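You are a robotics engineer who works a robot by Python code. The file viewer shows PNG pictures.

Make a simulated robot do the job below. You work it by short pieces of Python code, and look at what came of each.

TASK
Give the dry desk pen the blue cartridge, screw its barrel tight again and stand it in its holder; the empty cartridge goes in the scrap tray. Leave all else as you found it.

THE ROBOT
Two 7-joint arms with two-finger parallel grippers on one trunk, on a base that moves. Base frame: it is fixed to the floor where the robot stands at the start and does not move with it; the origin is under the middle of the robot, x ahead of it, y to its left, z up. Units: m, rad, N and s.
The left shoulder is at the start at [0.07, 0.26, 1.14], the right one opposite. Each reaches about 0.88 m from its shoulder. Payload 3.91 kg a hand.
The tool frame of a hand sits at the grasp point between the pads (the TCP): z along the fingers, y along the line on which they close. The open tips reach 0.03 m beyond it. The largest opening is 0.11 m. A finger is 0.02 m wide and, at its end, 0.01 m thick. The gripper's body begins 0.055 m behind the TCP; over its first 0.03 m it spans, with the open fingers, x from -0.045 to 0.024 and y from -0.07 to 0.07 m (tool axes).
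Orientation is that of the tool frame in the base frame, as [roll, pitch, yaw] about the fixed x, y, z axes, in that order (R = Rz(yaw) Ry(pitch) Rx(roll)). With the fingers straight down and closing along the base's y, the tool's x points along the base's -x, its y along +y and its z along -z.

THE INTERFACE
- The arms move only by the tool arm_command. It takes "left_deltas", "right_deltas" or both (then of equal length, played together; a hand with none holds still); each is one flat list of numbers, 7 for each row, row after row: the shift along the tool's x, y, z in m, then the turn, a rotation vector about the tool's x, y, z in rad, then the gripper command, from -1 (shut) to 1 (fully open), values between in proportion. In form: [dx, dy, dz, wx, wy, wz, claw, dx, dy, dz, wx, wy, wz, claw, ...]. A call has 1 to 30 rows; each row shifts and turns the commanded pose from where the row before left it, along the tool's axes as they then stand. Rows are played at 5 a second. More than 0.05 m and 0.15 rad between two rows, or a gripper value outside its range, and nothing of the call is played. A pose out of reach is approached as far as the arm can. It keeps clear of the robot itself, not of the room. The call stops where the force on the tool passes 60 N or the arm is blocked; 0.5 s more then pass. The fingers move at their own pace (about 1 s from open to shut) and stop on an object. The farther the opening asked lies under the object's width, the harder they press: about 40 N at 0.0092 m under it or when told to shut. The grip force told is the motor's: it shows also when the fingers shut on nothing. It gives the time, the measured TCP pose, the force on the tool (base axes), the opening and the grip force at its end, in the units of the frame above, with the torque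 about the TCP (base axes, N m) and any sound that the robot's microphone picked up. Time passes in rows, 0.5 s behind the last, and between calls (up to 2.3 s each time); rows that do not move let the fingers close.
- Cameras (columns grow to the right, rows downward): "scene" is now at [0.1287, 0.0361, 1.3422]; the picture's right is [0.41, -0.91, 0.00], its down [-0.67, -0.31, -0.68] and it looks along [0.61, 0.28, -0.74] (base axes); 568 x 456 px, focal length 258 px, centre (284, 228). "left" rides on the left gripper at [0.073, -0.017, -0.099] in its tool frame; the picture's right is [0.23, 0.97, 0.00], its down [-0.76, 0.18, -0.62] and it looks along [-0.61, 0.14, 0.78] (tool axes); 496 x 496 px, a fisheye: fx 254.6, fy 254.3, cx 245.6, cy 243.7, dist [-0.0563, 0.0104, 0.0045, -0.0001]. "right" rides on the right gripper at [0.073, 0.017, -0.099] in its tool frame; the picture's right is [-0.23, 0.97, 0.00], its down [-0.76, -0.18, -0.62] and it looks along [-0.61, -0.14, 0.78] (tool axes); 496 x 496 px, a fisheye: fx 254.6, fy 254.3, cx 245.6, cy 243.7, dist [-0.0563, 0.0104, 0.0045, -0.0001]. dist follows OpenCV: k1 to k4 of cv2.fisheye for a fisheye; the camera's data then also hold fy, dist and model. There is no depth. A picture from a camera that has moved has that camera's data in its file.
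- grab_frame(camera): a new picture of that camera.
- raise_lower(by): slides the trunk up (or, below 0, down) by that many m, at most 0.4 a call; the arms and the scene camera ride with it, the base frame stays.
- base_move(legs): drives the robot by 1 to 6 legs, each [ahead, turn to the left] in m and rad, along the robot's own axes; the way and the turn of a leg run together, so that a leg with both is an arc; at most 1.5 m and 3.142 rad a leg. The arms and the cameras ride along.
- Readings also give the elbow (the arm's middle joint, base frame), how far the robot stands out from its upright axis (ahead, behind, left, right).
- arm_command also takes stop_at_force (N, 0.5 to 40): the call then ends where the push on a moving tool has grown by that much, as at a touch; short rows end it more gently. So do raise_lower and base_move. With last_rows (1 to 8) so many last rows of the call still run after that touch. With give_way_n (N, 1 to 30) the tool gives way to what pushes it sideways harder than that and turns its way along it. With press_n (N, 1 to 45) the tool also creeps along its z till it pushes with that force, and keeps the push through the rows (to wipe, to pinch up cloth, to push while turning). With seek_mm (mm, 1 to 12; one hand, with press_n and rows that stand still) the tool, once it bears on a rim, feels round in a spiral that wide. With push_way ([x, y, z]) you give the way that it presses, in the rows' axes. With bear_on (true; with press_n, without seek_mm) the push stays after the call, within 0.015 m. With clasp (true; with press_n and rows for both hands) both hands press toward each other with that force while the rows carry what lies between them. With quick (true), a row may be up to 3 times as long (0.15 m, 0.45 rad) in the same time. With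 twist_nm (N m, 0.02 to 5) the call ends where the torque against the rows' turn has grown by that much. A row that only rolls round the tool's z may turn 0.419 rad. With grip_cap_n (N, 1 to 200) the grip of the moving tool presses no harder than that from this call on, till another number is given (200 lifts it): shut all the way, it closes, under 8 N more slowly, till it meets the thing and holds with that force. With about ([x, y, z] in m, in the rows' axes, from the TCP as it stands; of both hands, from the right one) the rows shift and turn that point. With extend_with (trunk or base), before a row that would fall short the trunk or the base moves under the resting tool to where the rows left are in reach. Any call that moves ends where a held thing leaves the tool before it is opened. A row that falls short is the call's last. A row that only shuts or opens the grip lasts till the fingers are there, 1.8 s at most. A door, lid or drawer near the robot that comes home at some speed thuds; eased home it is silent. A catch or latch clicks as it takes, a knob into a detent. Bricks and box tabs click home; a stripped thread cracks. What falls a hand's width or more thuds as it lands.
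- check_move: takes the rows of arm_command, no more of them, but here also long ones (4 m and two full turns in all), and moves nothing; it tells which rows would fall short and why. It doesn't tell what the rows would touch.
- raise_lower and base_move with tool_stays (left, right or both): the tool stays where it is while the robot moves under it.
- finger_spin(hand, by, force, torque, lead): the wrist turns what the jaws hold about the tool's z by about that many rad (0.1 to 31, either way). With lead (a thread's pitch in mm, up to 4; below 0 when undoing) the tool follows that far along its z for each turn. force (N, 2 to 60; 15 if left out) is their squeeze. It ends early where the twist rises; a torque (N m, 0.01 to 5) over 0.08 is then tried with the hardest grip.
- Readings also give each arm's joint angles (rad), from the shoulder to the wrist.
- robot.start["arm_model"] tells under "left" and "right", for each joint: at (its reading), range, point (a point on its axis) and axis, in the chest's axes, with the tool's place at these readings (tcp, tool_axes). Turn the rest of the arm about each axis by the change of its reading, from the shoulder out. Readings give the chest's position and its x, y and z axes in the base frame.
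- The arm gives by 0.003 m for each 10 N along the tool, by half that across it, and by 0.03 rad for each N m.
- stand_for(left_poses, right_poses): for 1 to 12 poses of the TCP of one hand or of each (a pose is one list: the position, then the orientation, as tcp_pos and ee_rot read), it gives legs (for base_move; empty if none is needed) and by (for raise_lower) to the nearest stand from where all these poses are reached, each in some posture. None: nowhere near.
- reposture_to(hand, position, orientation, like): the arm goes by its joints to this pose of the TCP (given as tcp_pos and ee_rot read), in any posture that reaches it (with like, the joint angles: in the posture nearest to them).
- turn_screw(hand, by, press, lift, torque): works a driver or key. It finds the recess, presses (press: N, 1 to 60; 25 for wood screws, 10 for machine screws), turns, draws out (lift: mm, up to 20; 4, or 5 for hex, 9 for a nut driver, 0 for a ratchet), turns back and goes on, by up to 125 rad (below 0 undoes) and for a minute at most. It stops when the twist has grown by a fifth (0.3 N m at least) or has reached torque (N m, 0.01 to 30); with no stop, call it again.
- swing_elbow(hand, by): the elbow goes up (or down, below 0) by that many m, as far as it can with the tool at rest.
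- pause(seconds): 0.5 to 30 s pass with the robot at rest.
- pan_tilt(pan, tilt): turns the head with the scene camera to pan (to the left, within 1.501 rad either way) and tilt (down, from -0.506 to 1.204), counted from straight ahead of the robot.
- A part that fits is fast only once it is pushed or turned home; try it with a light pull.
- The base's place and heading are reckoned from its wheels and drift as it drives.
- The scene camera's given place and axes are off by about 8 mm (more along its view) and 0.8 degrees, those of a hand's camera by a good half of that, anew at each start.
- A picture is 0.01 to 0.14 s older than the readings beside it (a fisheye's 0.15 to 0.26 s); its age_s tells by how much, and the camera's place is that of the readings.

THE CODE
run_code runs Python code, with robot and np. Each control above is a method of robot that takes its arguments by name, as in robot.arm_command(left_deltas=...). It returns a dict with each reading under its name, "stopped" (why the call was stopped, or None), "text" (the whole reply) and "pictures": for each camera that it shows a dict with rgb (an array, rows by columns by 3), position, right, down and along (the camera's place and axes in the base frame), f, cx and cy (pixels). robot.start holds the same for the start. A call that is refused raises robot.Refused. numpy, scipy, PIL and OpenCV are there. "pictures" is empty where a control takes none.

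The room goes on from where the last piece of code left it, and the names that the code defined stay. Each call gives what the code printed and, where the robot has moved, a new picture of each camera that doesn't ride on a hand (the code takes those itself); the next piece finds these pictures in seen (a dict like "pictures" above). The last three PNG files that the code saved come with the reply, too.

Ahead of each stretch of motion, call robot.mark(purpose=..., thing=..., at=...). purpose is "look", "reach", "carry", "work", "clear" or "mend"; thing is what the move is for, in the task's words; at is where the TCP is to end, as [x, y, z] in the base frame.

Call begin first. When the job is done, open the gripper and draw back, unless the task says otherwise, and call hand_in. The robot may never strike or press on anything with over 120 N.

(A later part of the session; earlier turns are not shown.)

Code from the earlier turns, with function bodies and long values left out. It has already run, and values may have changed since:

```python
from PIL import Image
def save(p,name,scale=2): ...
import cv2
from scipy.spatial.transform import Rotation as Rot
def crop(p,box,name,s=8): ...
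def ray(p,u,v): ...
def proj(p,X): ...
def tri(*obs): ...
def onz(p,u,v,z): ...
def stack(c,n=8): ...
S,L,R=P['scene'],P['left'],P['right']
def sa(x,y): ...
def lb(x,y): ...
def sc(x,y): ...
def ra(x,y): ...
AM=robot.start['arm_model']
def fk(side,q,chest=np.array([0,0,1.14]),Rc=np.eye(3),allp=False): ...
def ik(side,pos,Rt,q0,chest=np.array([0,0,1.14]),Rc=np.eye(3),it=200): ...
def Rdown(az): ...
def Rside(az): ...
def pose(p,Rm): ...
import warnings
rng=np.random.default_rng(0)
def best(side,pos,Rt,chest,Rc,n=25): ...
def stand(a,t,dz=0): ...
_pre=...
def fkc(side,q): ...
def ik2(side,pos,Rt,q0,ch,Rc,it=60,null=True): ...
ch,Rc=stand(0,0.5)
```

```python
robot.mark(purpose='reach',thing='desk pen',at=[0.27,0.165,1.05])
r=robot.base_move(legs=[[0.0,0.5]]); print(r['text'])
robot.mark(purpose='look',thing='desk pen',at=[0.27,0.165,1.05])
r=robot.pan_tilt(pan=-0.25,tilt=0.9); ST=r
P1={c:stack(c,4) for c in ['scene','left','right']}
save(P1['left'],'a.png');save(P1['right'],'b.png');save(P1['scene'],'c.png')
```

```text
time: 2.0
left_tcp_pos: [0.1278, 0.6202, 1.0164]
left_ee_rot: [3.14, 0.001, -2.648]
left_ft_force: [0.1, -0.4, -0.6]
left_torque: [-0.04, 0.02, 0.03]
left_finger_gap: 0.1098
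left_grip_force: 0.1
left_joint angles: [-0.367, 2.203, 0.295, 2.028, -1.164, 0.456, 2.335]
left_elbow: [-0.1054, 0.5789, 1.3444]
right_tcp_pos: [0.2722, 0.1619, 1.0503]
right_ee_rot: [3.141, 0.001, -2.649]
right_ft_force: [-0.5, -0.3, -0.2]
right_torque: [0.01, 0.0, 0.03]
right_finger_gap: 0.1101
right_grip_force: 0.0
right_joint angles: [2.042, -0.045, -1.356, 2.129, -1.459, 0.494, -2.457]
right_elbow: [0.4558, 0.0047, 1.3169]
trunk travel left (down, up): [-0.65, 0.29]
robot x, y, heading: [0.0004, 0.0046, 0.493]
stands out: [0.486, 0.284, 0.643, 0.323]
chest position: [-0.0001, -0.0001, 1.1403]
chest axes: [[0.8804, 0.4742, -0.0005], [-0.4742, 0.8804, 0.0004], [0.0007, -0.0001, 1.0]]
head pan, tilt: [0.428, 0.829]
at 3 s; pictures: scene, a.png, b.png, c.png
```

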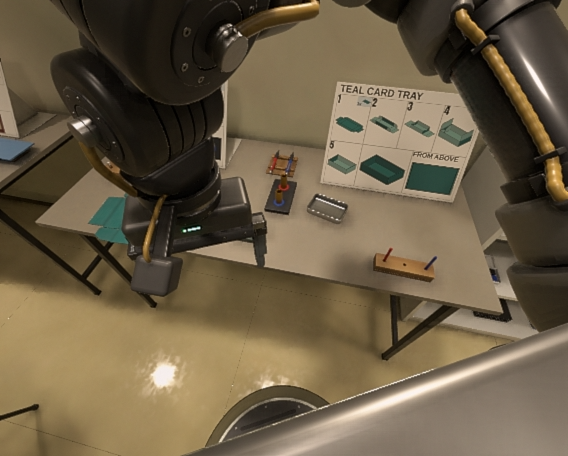

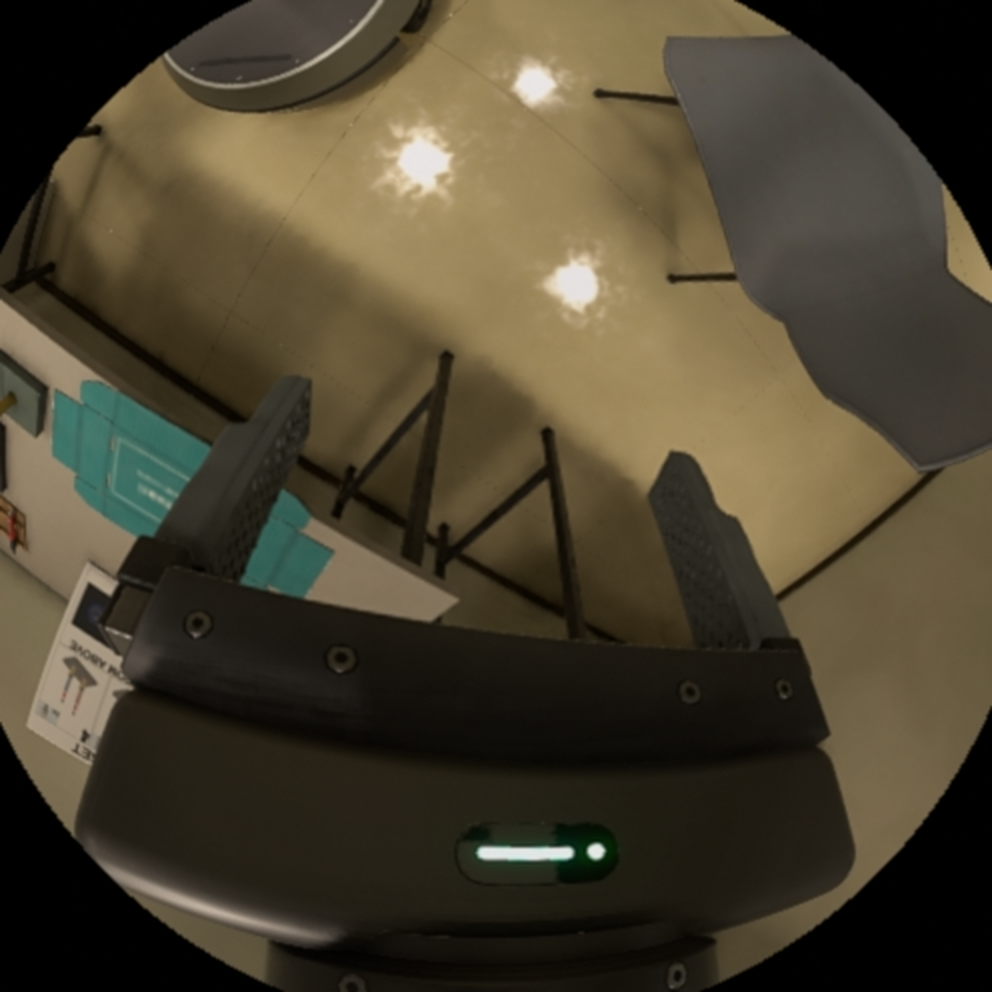

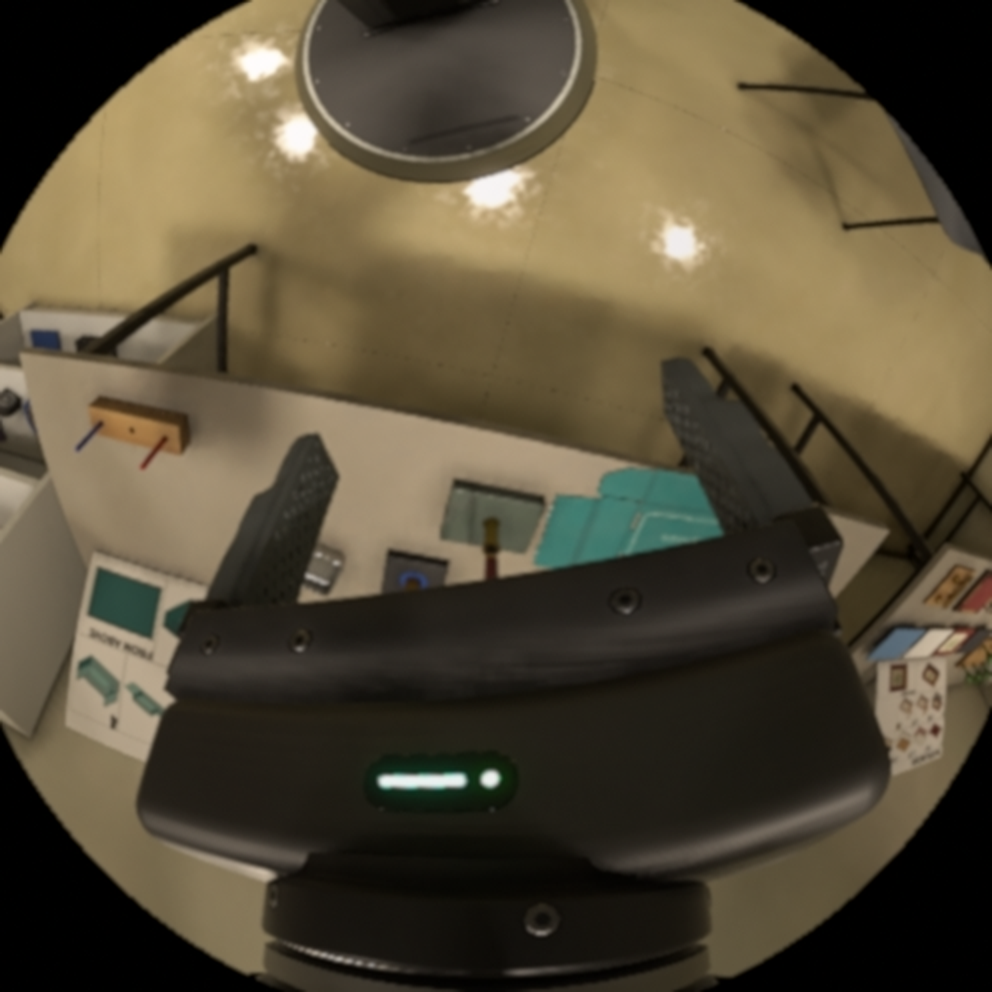

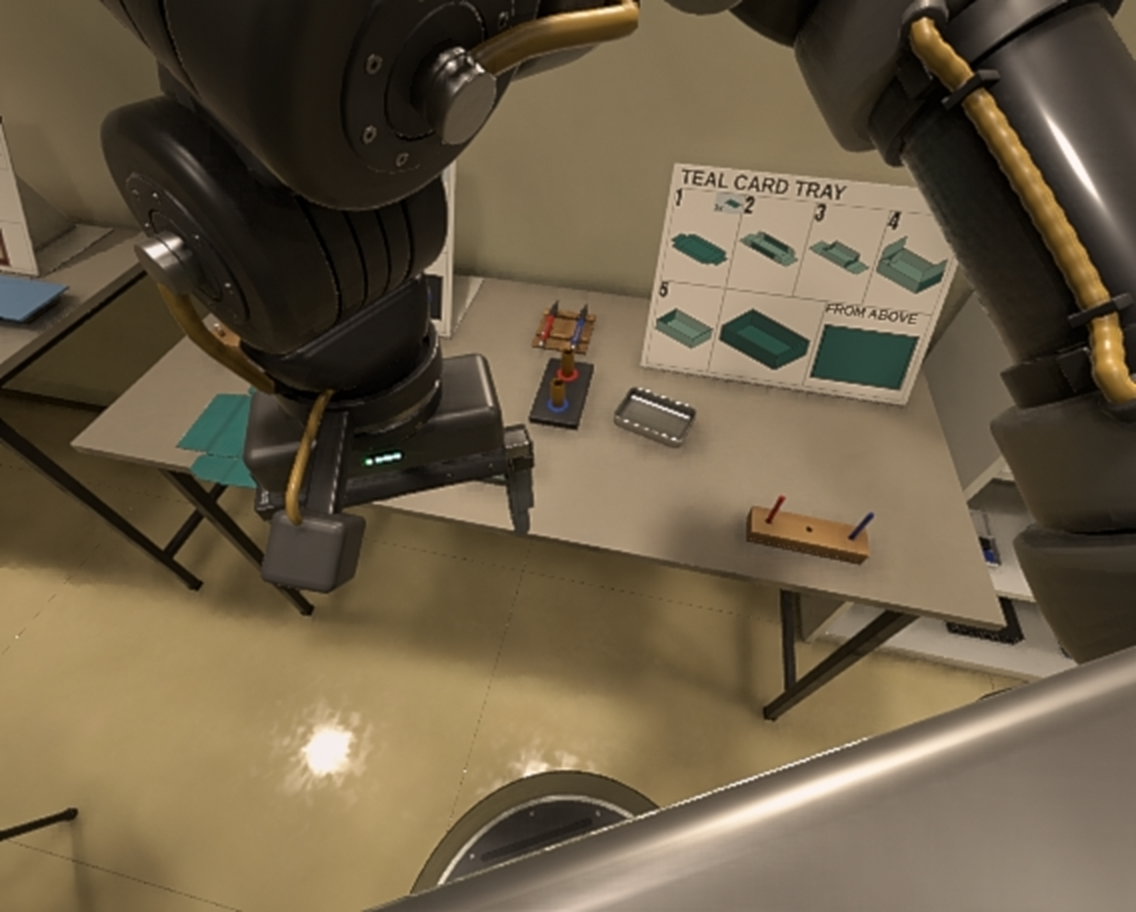

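```python
print('chair',onz(P1['left'],335,20,0.46),onz(P1['left'],372,152,0.46),onz(P1['left'],460,235,0.85))
print('socket base',onz(P1['right'],246,262,0.772))
def upd(r):
    global ST
    if 'left_tcp_pos' in r: ST=r
    return r
def cur(side): return np.array(ST[side+'_tcp_pos'],float),Rot.from_euler('xyz',ST[side+'_ee_rot']).as_matrix()
def chest(): return np.array(ST['chest position']),np.array(ST['chest axes']).T
ch,Rc=chest()
AZ=-40
dL=np.array([np.cos(np.radians(AZ)),np.sin(np.radians(AZ)),0])
pen=np.array([0.54,0.254,0])
Lw=pen-0.15*dL+[0,0,0.89]
qL,e,mg,el=ik2('left',Lw,Rside(AZ),[0.5,0.5,-1,2,-0.3,0,-2.3],ch,Rc); print(Lw,qL,e,mg,el)
q0=np.array(ST['left_joint angles'])
for s in np.linspace(0,1,11):
    p,Rm,pts,_=fk('left',q0+(qL-q0)*s,ch,Rc,True); print(round(s,1),p,Rm[:,2],'elbow',pts[3])
```

```text
chair [-0.218  0.613  0.46 ] [-0.036  0.965  0.46 ] [-0.044  0.987  0.85 ]
socket base [0.535 0.234 0.772]
[0.425 0.35  0.89 ] [ 0.654  0.778 -1.014  1.823 -0.192  0.267 -2.222] 1.1857187100668868e-16 0.6903047025371813 [-0.013  0.569  0.922]
0.0 [0.126 0.62  1.017] [ 0. -0. -1.] elbow [-0.107  0.579  1.345]
0.1 [0.119 0.631 0.992] [ 0.15  -0.09  -0.985] elbow [-0.151  0.591  1.309]
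0.2 [0.121 0.634 0.963] [ 0.301 -0.171 -0.938] elbow [-0.185  0.6    1.263]
0.3 [0.134 0.628 0.932] [ 0.443 -0.244 -0.863] elbow [-0.207  0.606  1.212]
0.4 [0.158 0.615 0.904] [ 0.568 -0.309 -0.763] elbow [-0.215  0.609  1.158]
0.5 [0.192 0.592 0.879] [ 0.67  -0.369 -0.644] elbow [-0.21   0.61   1.104]
0.6 [0.235 0.561 0.862] [ 0.745 -0.426 -0.513] elbow [-0.191  0.608  1.052]
0.7 [0.284 0.521 0.854] [ 0.792 -0.48  -0.377] elbow [-0.16   0.604  1.006]
0.8 [0.334 0.472 0.856] [ 0.81  -0.534 -0.243] elbow [-0.119  0.596  0.968]
0.9 [0.383 0.415 0.868] [ 0.801 -0.588 -0.115] elbow [-0.069  0.584  0.939]
1.0 [0.425 0.35  0.89 ] [ 0.766 -0.643 -0.   ] elbow [-0.013  0.569  0.922]
at 3 s; pictures: none, as the robot has not moved
```

```python
Lw=np.array([0.425,0.338,0.89])
def eul(Rm): 
    e=Rot.from_matrix(Rm).as_euler('xyz'); assert np.allclose(Rot.from_euler('xyz',e).as_matrix(),Rm,atol=1e-5); return [float(v) for v in e]
robot.mark(purpose='reach',thing='desk pen',at=Lw.tolist())
r=upd(robot.reposture_to(hand='left',position=Lw.tolist(),orientation=eul(Rside(AZ)),like=qL.tolist())); print(r['text'])
print(cur('left'))
P2={c:stack(c,4) for c in ['scene','left','right']}
save(P2['left'],'a.png')
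print(P2['left']['position'],P2['left']['along'])
```

```text
time: 8.7
left_tcp_pos: [0.4249, 0.3377, 0.8905]
left_ee_rot: [-0.912, -1.568, -2.927]
left_ft_force: [-0.6, -0.5, 0.0]
left_torque: [0.01, -0.01, -0.01]
left_finger_gap: 0.1098
left_grip_force: 0.0
left_joint angles: [0.637, 0.763, -1.005, 1.852, -0.194, 0.227, -2.236]
left_elbow: [-0.0121, 0.5637, 0.9169]
right_tcp_pos: [0.2711, 0.1622, 1.0517]
right_ee_rot: [3.141, 0.001, -2.649]
right_ft_force: [0.4, -1.0, 0.3]
right_torque: [0.0, -0.01, -0.04]
right_finger_gap: 0.1101
right_grip_force: 0.0
right_joint angles: [2.044, -0.045, -1.356, 2.129, -1.459, 0.496, -2.457]
right_elbow: [0.4535, 0.0015, 1.3183]
trunk travel left (down, up): [-0.65, 0.29]
robot x, y, heading: [0.0004, 0.0046, 0.493]
stands out: [0.606, 0.284, 0.584, 0.323]
chest position: [-0.0008, 0.0003, 1.14]
chest axes: [[0.8807, 0.4736, -0.0001], [-0.4736, 0.8807, -0.0002], [0.0, 0.0002, 1.0]]
head pan, tilt: [-0.251, 0.901]
(array([0.425, 0.338, 0.89 ]), array([[-0.003, -0.642,  0.767],
       [-0.001, -0.767, -0.642],
       [ 1.   , -0.002,  0.002]]))
[0.36  0.415 0.963] [ 0.512 -0.609 -0.605]
at 9 s; pictures: scene, a.png
```

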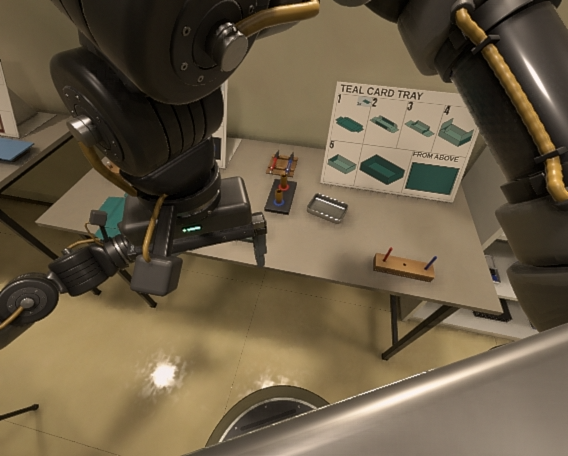

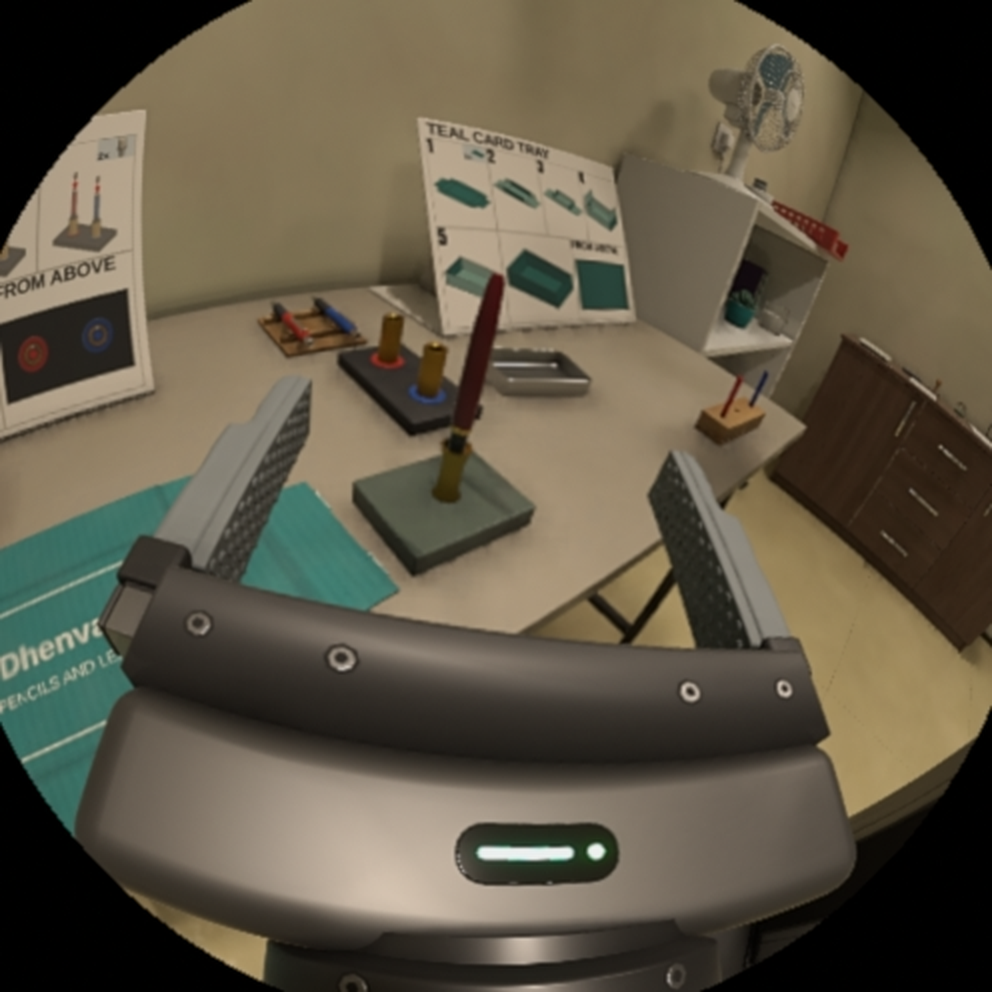

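```python
P2['left']=stack('left',10)
L2=P2['left']
crop(L2,(200,130,270,260),'a.png',9)
crop(P1['right'],(215,232,280,297),'b.png',14)
crop(L2,(335,175,395,230),'c.png',14)
```

```text
at 9 s; pictures: a.png, b.png, c.png
```

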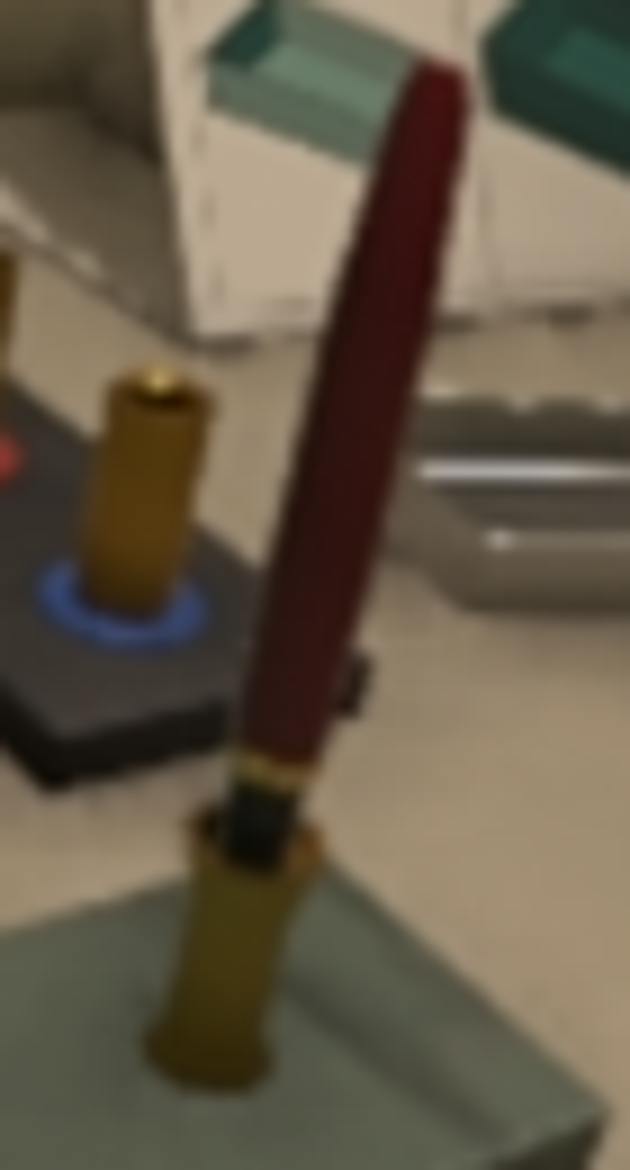

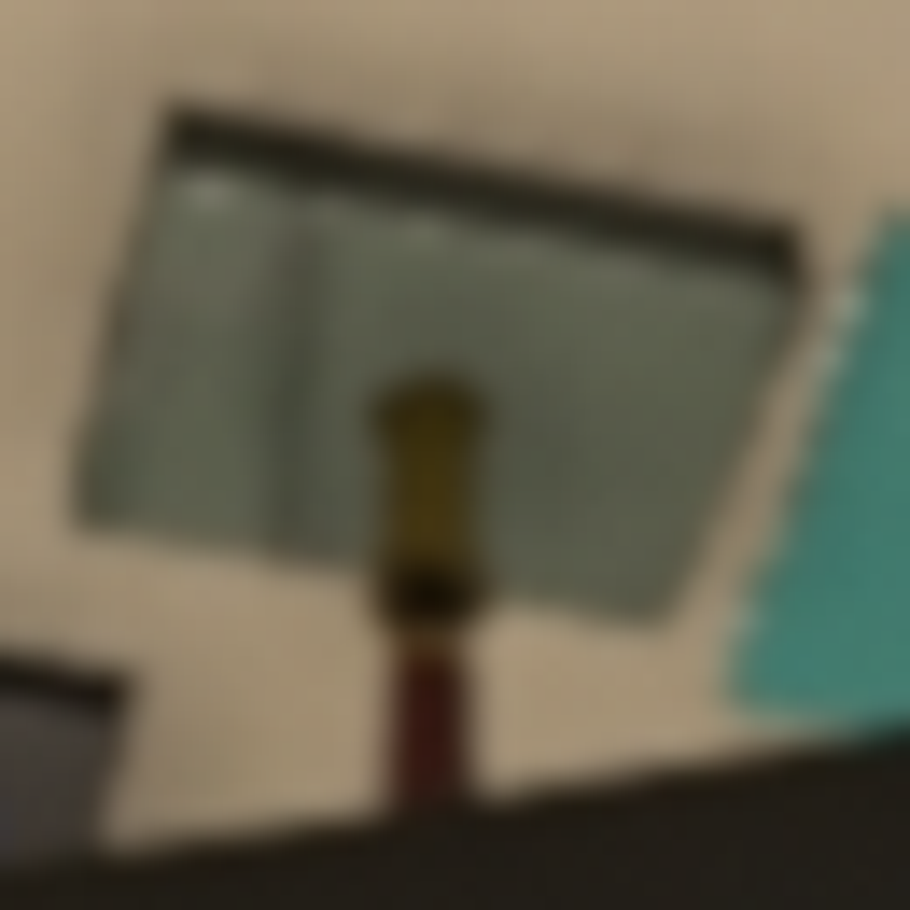

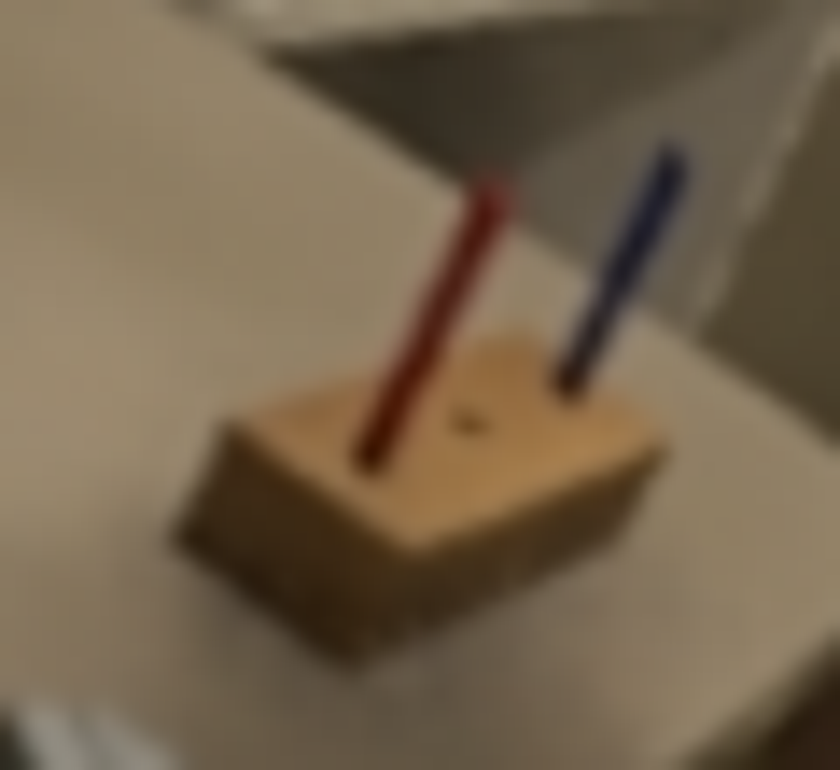

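```python
R1=P1['right']
def l2(x,y): return (L2,200+x/9,130+y/9)
def r1(x,y): return (R1,215+x/14,232+y/14)
print('ring',tri(l2(273,765),r1(432,645)))
print('sock top',tri(l2(256,840),r1(430,595)))
print('sock base',tri(l2(208,1055),r1(430,412)))
def l2c(x,y): return (L2,335+x/14,175+y/14)
print('blue top',tri(l2c(672,150),(R1,39,224.5)),'blue base',tri(l2c(568,390),(R1,50.5,211.5)))
print('red top',tri(l2c(492,185),(R1,71.5,233)),'red base',tri(l2c(370,462),(R1,82.5,219.5)))
def online(p,u,v,xy):
    o,d=ray(p,u,v); t=(np.array(xy[:2])-o[:2])@d[:2]/(d[:2]@d[:2]); X=o+t*d; return X.round(4)
for nm,c in [('top',(440,65)),('mid',(355,420)),('ring',(273,765)),('sock',(256,840)),('base',(208,1055))]:
    print(nm,online(*l2(*c),[0.54,0.237]))
```

```text
ring (array([0.546, 0.236, 0.804]), [0.0017, 0.0017])
sock top (array([0.547, 0.236, 0.792]), [0.0026, 0.0026])
sock base (array([0.547, 0.236, 0.754]), [0.0025, 0.0025])
blue top (array([ 0.517, -0.226,  0.818]), [0.0024, 0.0024]) blue base (array([ 0.516, -0.228,  0.766]), [0.0037, 0.0037])
red top (array([ 0.518, -0.13 ,  0.817]), [0.0016, 0.0016]) red base (array([ 0.518, -0.131,  0.765]), [0.0038, 0.0038])
top [0.542 0.24  0.901]
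mid [0.542 0.239 0.856]
ring [0.542 0.239 0.805]
sock [0.542 0.239 0.793]
base [0.542 0.239 0.755]
at 9 s; pictures: none, as the robot has not moved
```

```python
def g(gap): return float(np.clip(gap/0.11*2-1,-1,1))
GR={'left':1.0,'right':1.0}
def ease(n):
    t=np.arange(1,n+1)/n; return 0.5*t+0.5*(0.5-0.5*np.cos(np.pi*t))
def torows(side,poses,grips,start=None):
    p,Rm=start if start is not None else cur(side); rows=[]
    for (q,Rq),gg in zip(poses,grips):
        rows.append(list(Rm.T@(q-p))+list(Rot.from_matrix(Rm.T@Rq).as_rotvec())+[gg]); p,Rm=q,Rq
    return np.array(rows)
from scipy.interpolate import PchipInterpolator
def path(side,pts,R1=None,n=None,gap=None,step=0.03,rotvec=None,start=None,rspan=(0,1),gspan=(0,1),smooth=True):
    p0,R0=start if start is not None else cur(side)
    pts=np.array([p0]+[np.array(p,float) for p in pts]); d=np.r_[0,np.cumsum(np.maximum(1e-6,np.linalg.norm(np.diff(pts,axis=0),axis=1)))]
    w=np.zeros(3) if R1 is None else Rot.from_matrix(R1@R0.T).as_rotvec()
    if rotvec is not None: w=np.array(rotvec)
    if n is None: n=int(max(2,np.ceil(1.3*d[-1]/step),np.ceil(1.3*np.linalg.norm(w)/0.145/(rspan[1]-rspan[0]))))
    f=PchipInterpolator(d/d[-1],pts) if smooth else (lambda s:np.array([np.interp(s,d/d[-1],pts[:,i]) for i in range(3)]))
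    ss=ease(n); sp=lambda s,a:np.clip((s-a[0])/(a[1]-a[0]),0,1)
    poses=[(f(s),Rot.from_rotvec(w*sp(s,rspan)).as_matrix()@R0) for s in ss]
    g0=GR[side]; g1=g0 if gap is None else g(gap)
    return torows(side,poses,[g0+(g1-g0)*sp(s,gspan) if gspan else g1 for s in ss],(p0,R0))
def show(r):
    for s in ('left','right'):
        p,Rm=cur(s); print(s,p.round(4).tolist(),'z',Rm[:,2].round(4).tolist(),'x',Rm[:,0].round(4).tolist(),'F',r.get(s+'_ft_force'),'T',r.get(s+'_torque'),'gap',r.get(s+'_finger_gap'),'grip',r.get(s+'_grip_force'),'q',r.get(s+'_joint angles'))
    known=('time','left_','right_','trunk','robot x','stands','chest','head')
    ex=[l for l in r['text'].split('\n') if not l.startswith(known)]
    print('t',r.get('time'),'stopped',r['stopped'],ex)
def go(left=None,right=None,check=False,**kw):
    a={}
    if left is not None: a['left_deltas']=[float(v) for v in np.array(left).ravel()]
    if right is not None: a['right_deltas']=[float(v) for v in np.array(right).ravel()]
    if check: print(robot.check_move(**a)['text']); return
    r=upd(robot.arm_command(**a,**kw))
    if left is not None: GR['left']=float(np.array(left)[-1][6])
    if right is not None: GR['right']=float(np.array(right)[-1][6])
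    show(r); return r
AR=50
tgt=[0.545,0.237,0.975]
rows=path('right',[[0.45,0.21,1.03],tgt],Rdown(AR),gap=0.04)
print(len(rows),np.abs(rows).max(0))
go(right=rows,check=True)
```

```text
25 [0.013 0.014 0.007 0.    0.    0.142 0.972]
every row is in reach
at 9 s; pictures: scene
```

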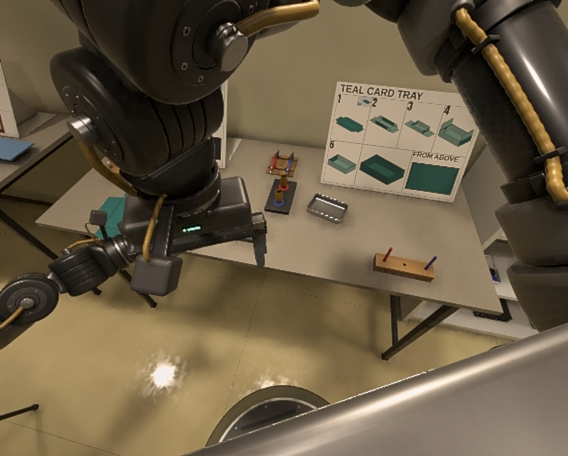

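```python
robot.mark(purpose='reach',thing='desk pen',at=tgt)
r=go(right=rows)
P3={c:stack(c,8) for c in ['scene','left','right']}; S3=dict(ST)
save(P3['left'],'a.png');save(P3['right'],'b.png')
```

```text
left [0.4253, 0.3377, 0.8901] z [0.769, -0.6393, 0.0018] x [-0.0013, 0.0012, 1.0] F [-0.1, 0.6, -0.3] T [0.0, 0.01, 0.0] gap 0.1098 grip 0.1 q [0.635, 0.759, -1.007, 1.845, -0.192, 0.232, -2.239]
right [0.5466, 0.2385, 0.974] z [0.0005, -0.0004, -1.0] x [0.6425, 0.7663, 0.0] F [0.4, -0.1, 0.4] T [-0.02, 0.0, -0.01] gap 0.0403 grip 0.0 q [1.981, -0.023, -2.058, 1.232, -1.236, 0.548, -0.702]
t 14.8 stopped None ["right joints allow a turn about the tool's z of: [3.84, -2.618]"]
at 15 s; pictures: scene, a.png, b.png
```

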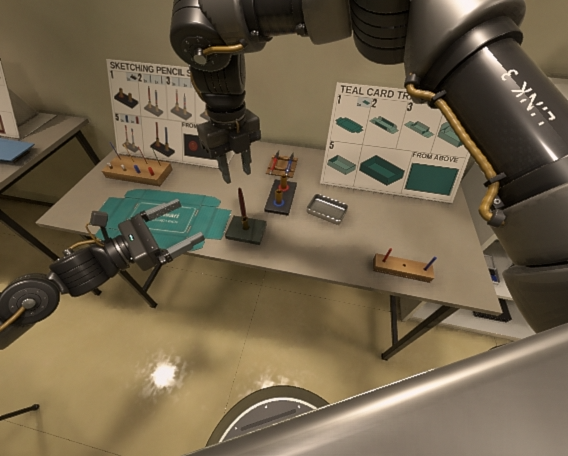

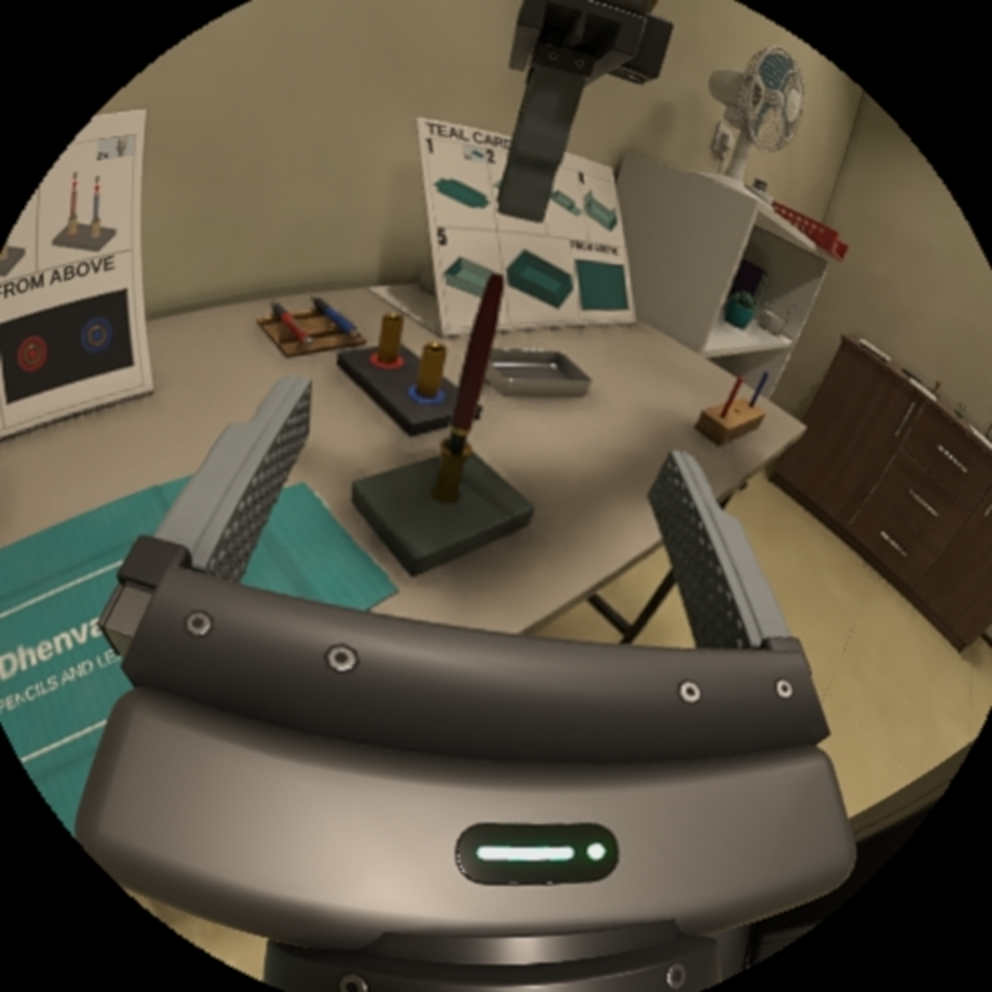

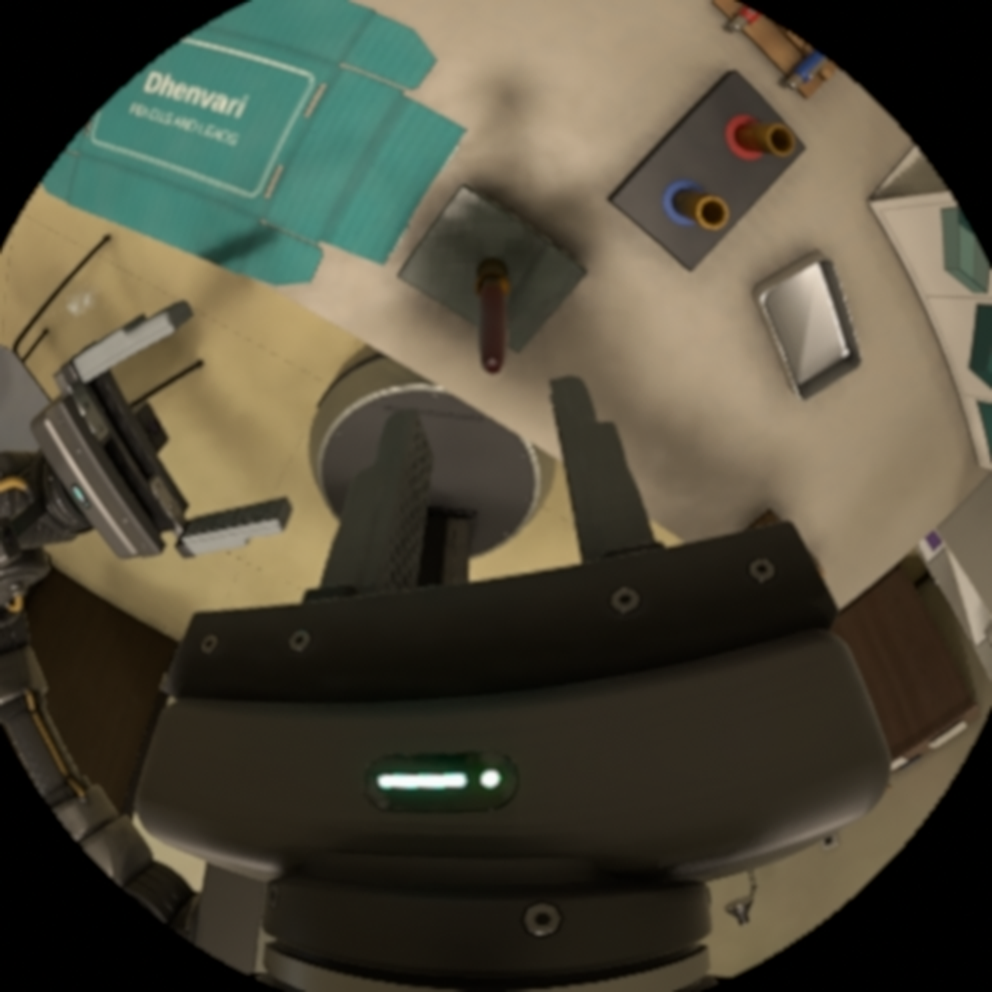

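```python
from PIL import ImageDraw
def gcrop(p,box,name,s=8,gam=1.0,grid=10,marks=None):
    a=p['rgb'].astype(float)/255; a=(a**gam*255).clip(0,255).astype(np.uint8)
    im=Image.fromarray(a).crop(box); im=im.resize((im.width*s,im.height*s),Image.BICUBIC)
    d=ImageDraw.Draw(im)
    for x in range(-(-box[0]//grid)*grid,box[2],grid):
        d.line([((x-box[0])*s,0),((x-box[0])*s,8)],fill=(0,255,255)); d.text(((x-box[0])*s+2,8),str(x),fill=(0,255,255))
    for y in range(-(-box[1]//grid)*grid,box[3],grid):
        d.line([(0,(y-box[1])*s),(8,(y-box[1])*s)],fill=(0,255,255)); d.text((10,(y-box[1])*s-4),str(y),fill=(0,255,255))
    for m in (marks or []):
        x,y=(m[0]-box[0])*s,(m[1]-box[1])*s; d.ellipse([x-2,y-2,x+2,y+2],fill=(0,255,0))
    im.save(name)
L3,R3=P3['left'],P3['right']
gcrop(R3,(185,85,325,245),'a.png',7,0.7)
gcrop(L3,(160,130,300,295),'b.png',7,0.7)
gcrop(L3,(230,0,345,125),'c.png',8,0.6)
```

```text
at 15 s; pictures: a.png, b.png, c.png
```

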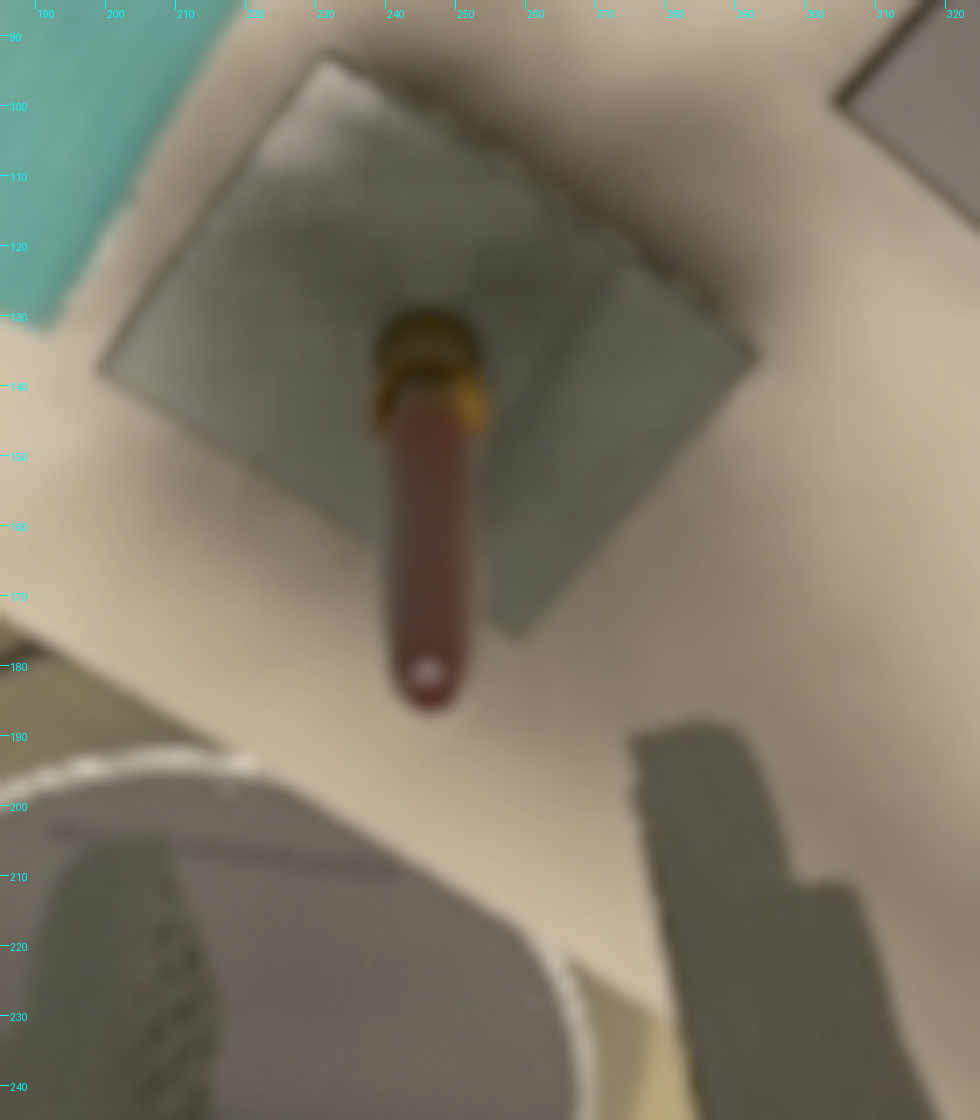

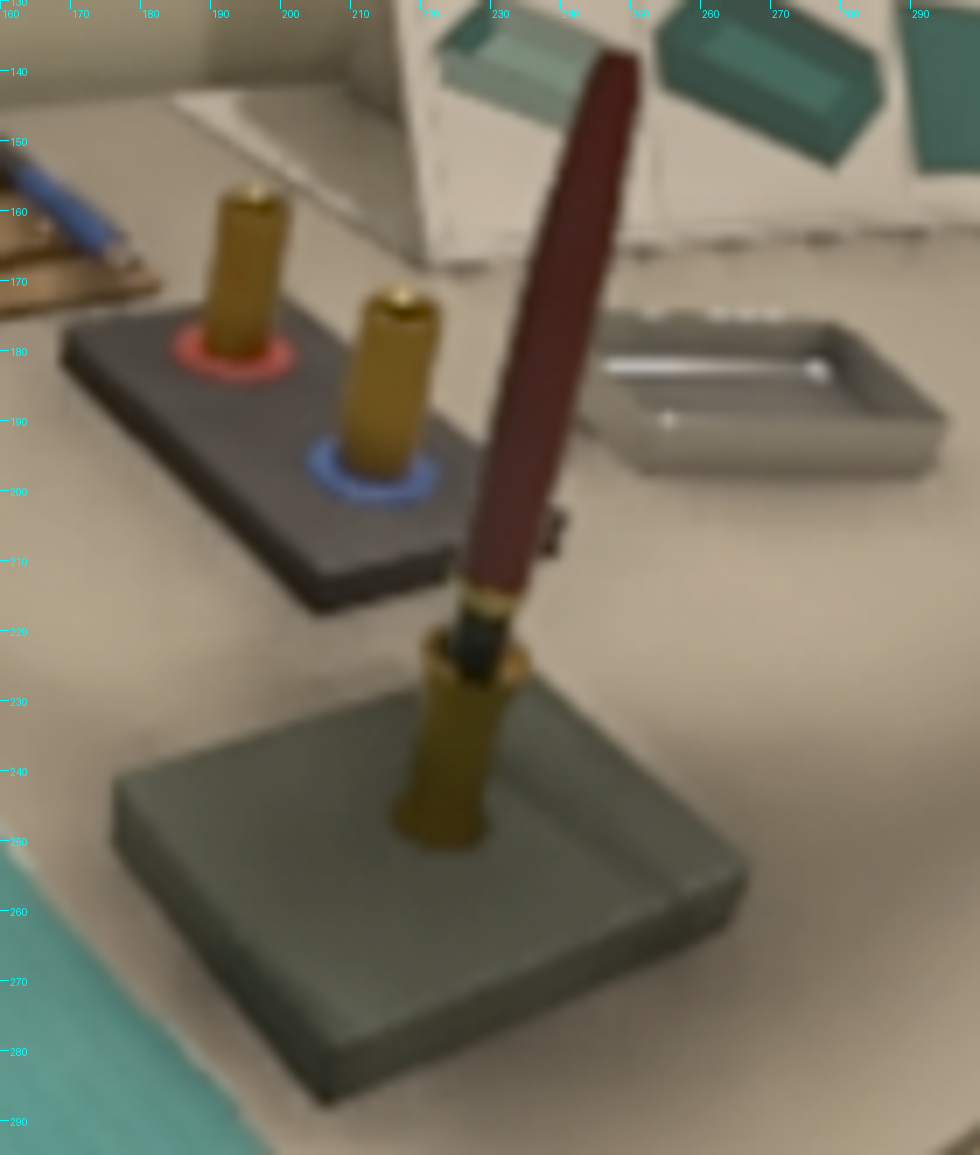

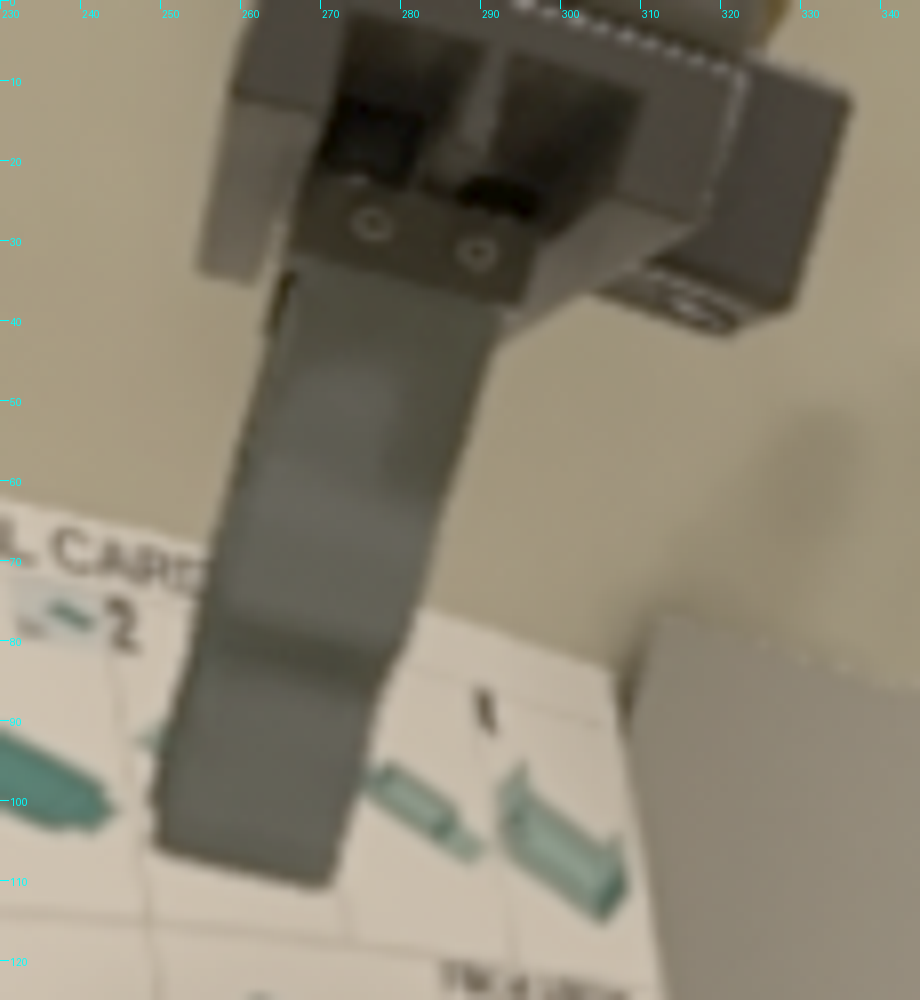

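```python
gcrop(R3,(295,25,440,205),'a.png',6,0.7)
gcrop(R3,(10,140,160,290),'b.png',7,0.7)
gcrop(L3,(100,175,380,300),'c.png',5,0.8)
```

```text
at 15 s; pictures: a.png, b.png, c.png
```

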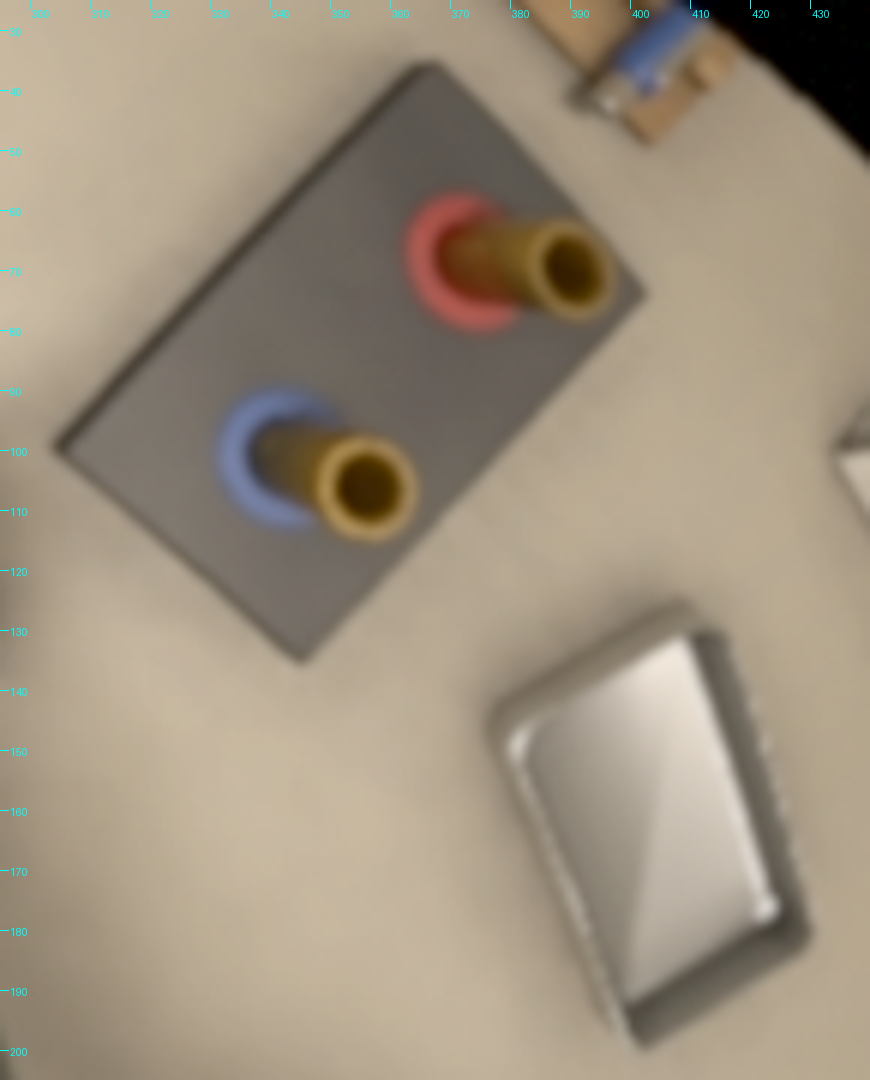

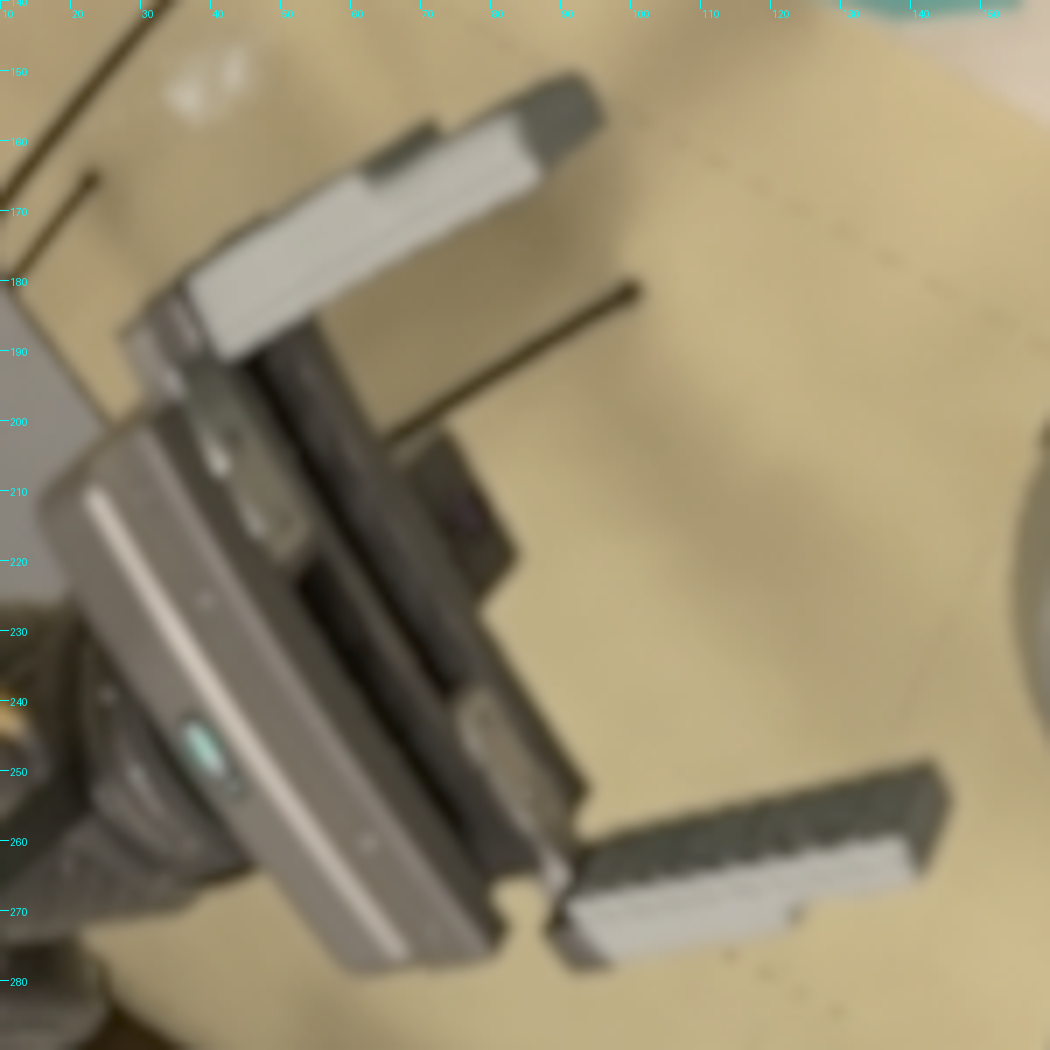

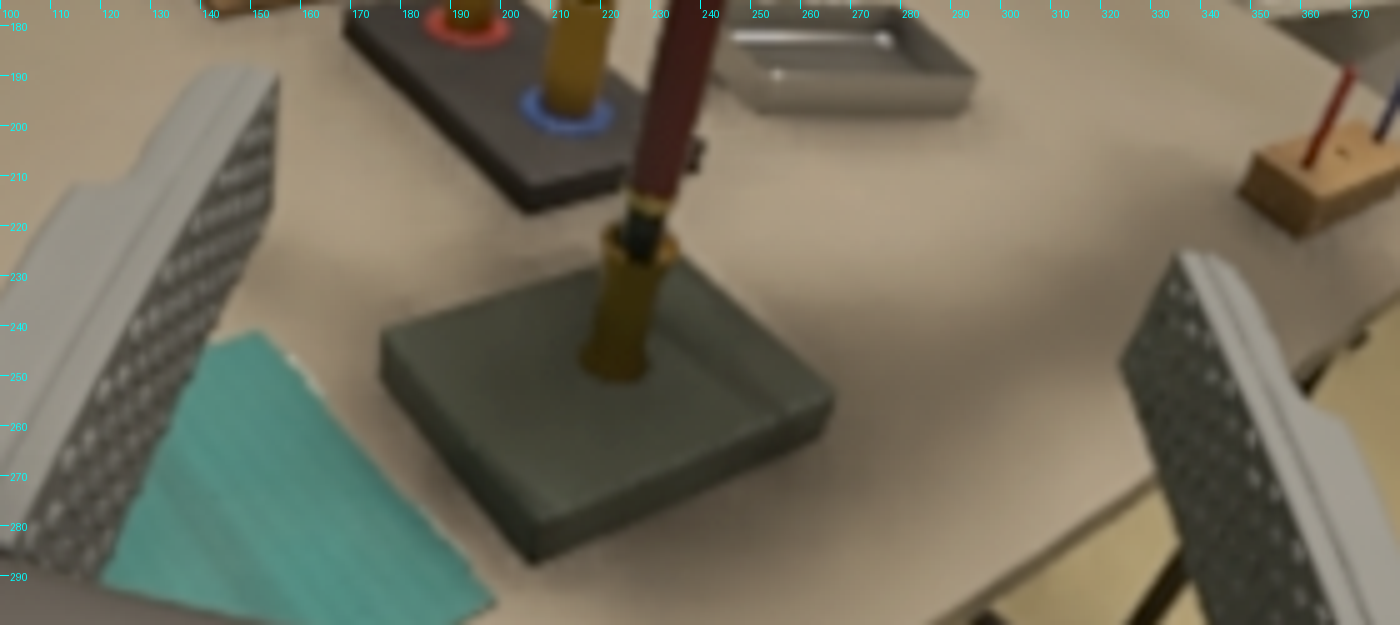

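```python
from scipy.optimize import least_squares
def camR(p):
    M=np.c_[p['right'],p['down'],p['along']]; U,_,Vt=np.linalg.svd(M); return U@Vt
def tool(st,side): return np.array(st[side+'_tcp_pos']),Rot.from_euler('xyz',st[side+'_ee_rot']).as_matrix()
for side,p,st in [('left',L3,S3),('left',L,robot.start),('right',R3,S3),('right',R,robot.start)]:
    t,Rt=tool(st,side); print(side,(Rt.T@(p['position']-t)).round(4).tolist(),(Rt.T@camR(p)).T.round(4).tolist())
# fine centres of the screws
gcrop(L3,(85,295,410,440),'a.png',4,0.6)
gcrop(R3,(85,270,410,415),'b.png',4,0.5)
gcrop(P1['right'],(140,165,380,260),'c.png',5,0.6)
```

```text
left [0.0724, -0.0178, -0.0992] [[0.2272, 0.9738, -0.0014], [-0.7619, 0.1769, -0.6231], [-0.6066, 0.1426, 0.7821]]
left [0.0749, -0.0169, -0.0974] [[0.2288, 0.9735, -0.0005], [-0.7607, 0.1785, -0.6241], [-0.6074, 0.1432, 0.7814]]
right [0.0724, 0.0166, -0.0986] [[-0.2266, 0.974, 0.0003], [-0.7615, -0.177, -0.6236], [-0.6073, -0.1415, 0.7818]]
right [0.0743, 0.0188, -0.0998] [[-0.2267, 0.974, 0.0025], [-0.7612, -0.1756, -0.6243], [-0.6076, -0.1434, 0.7812]]
at 15 s; pictures: a.png, b.png, c.png
```

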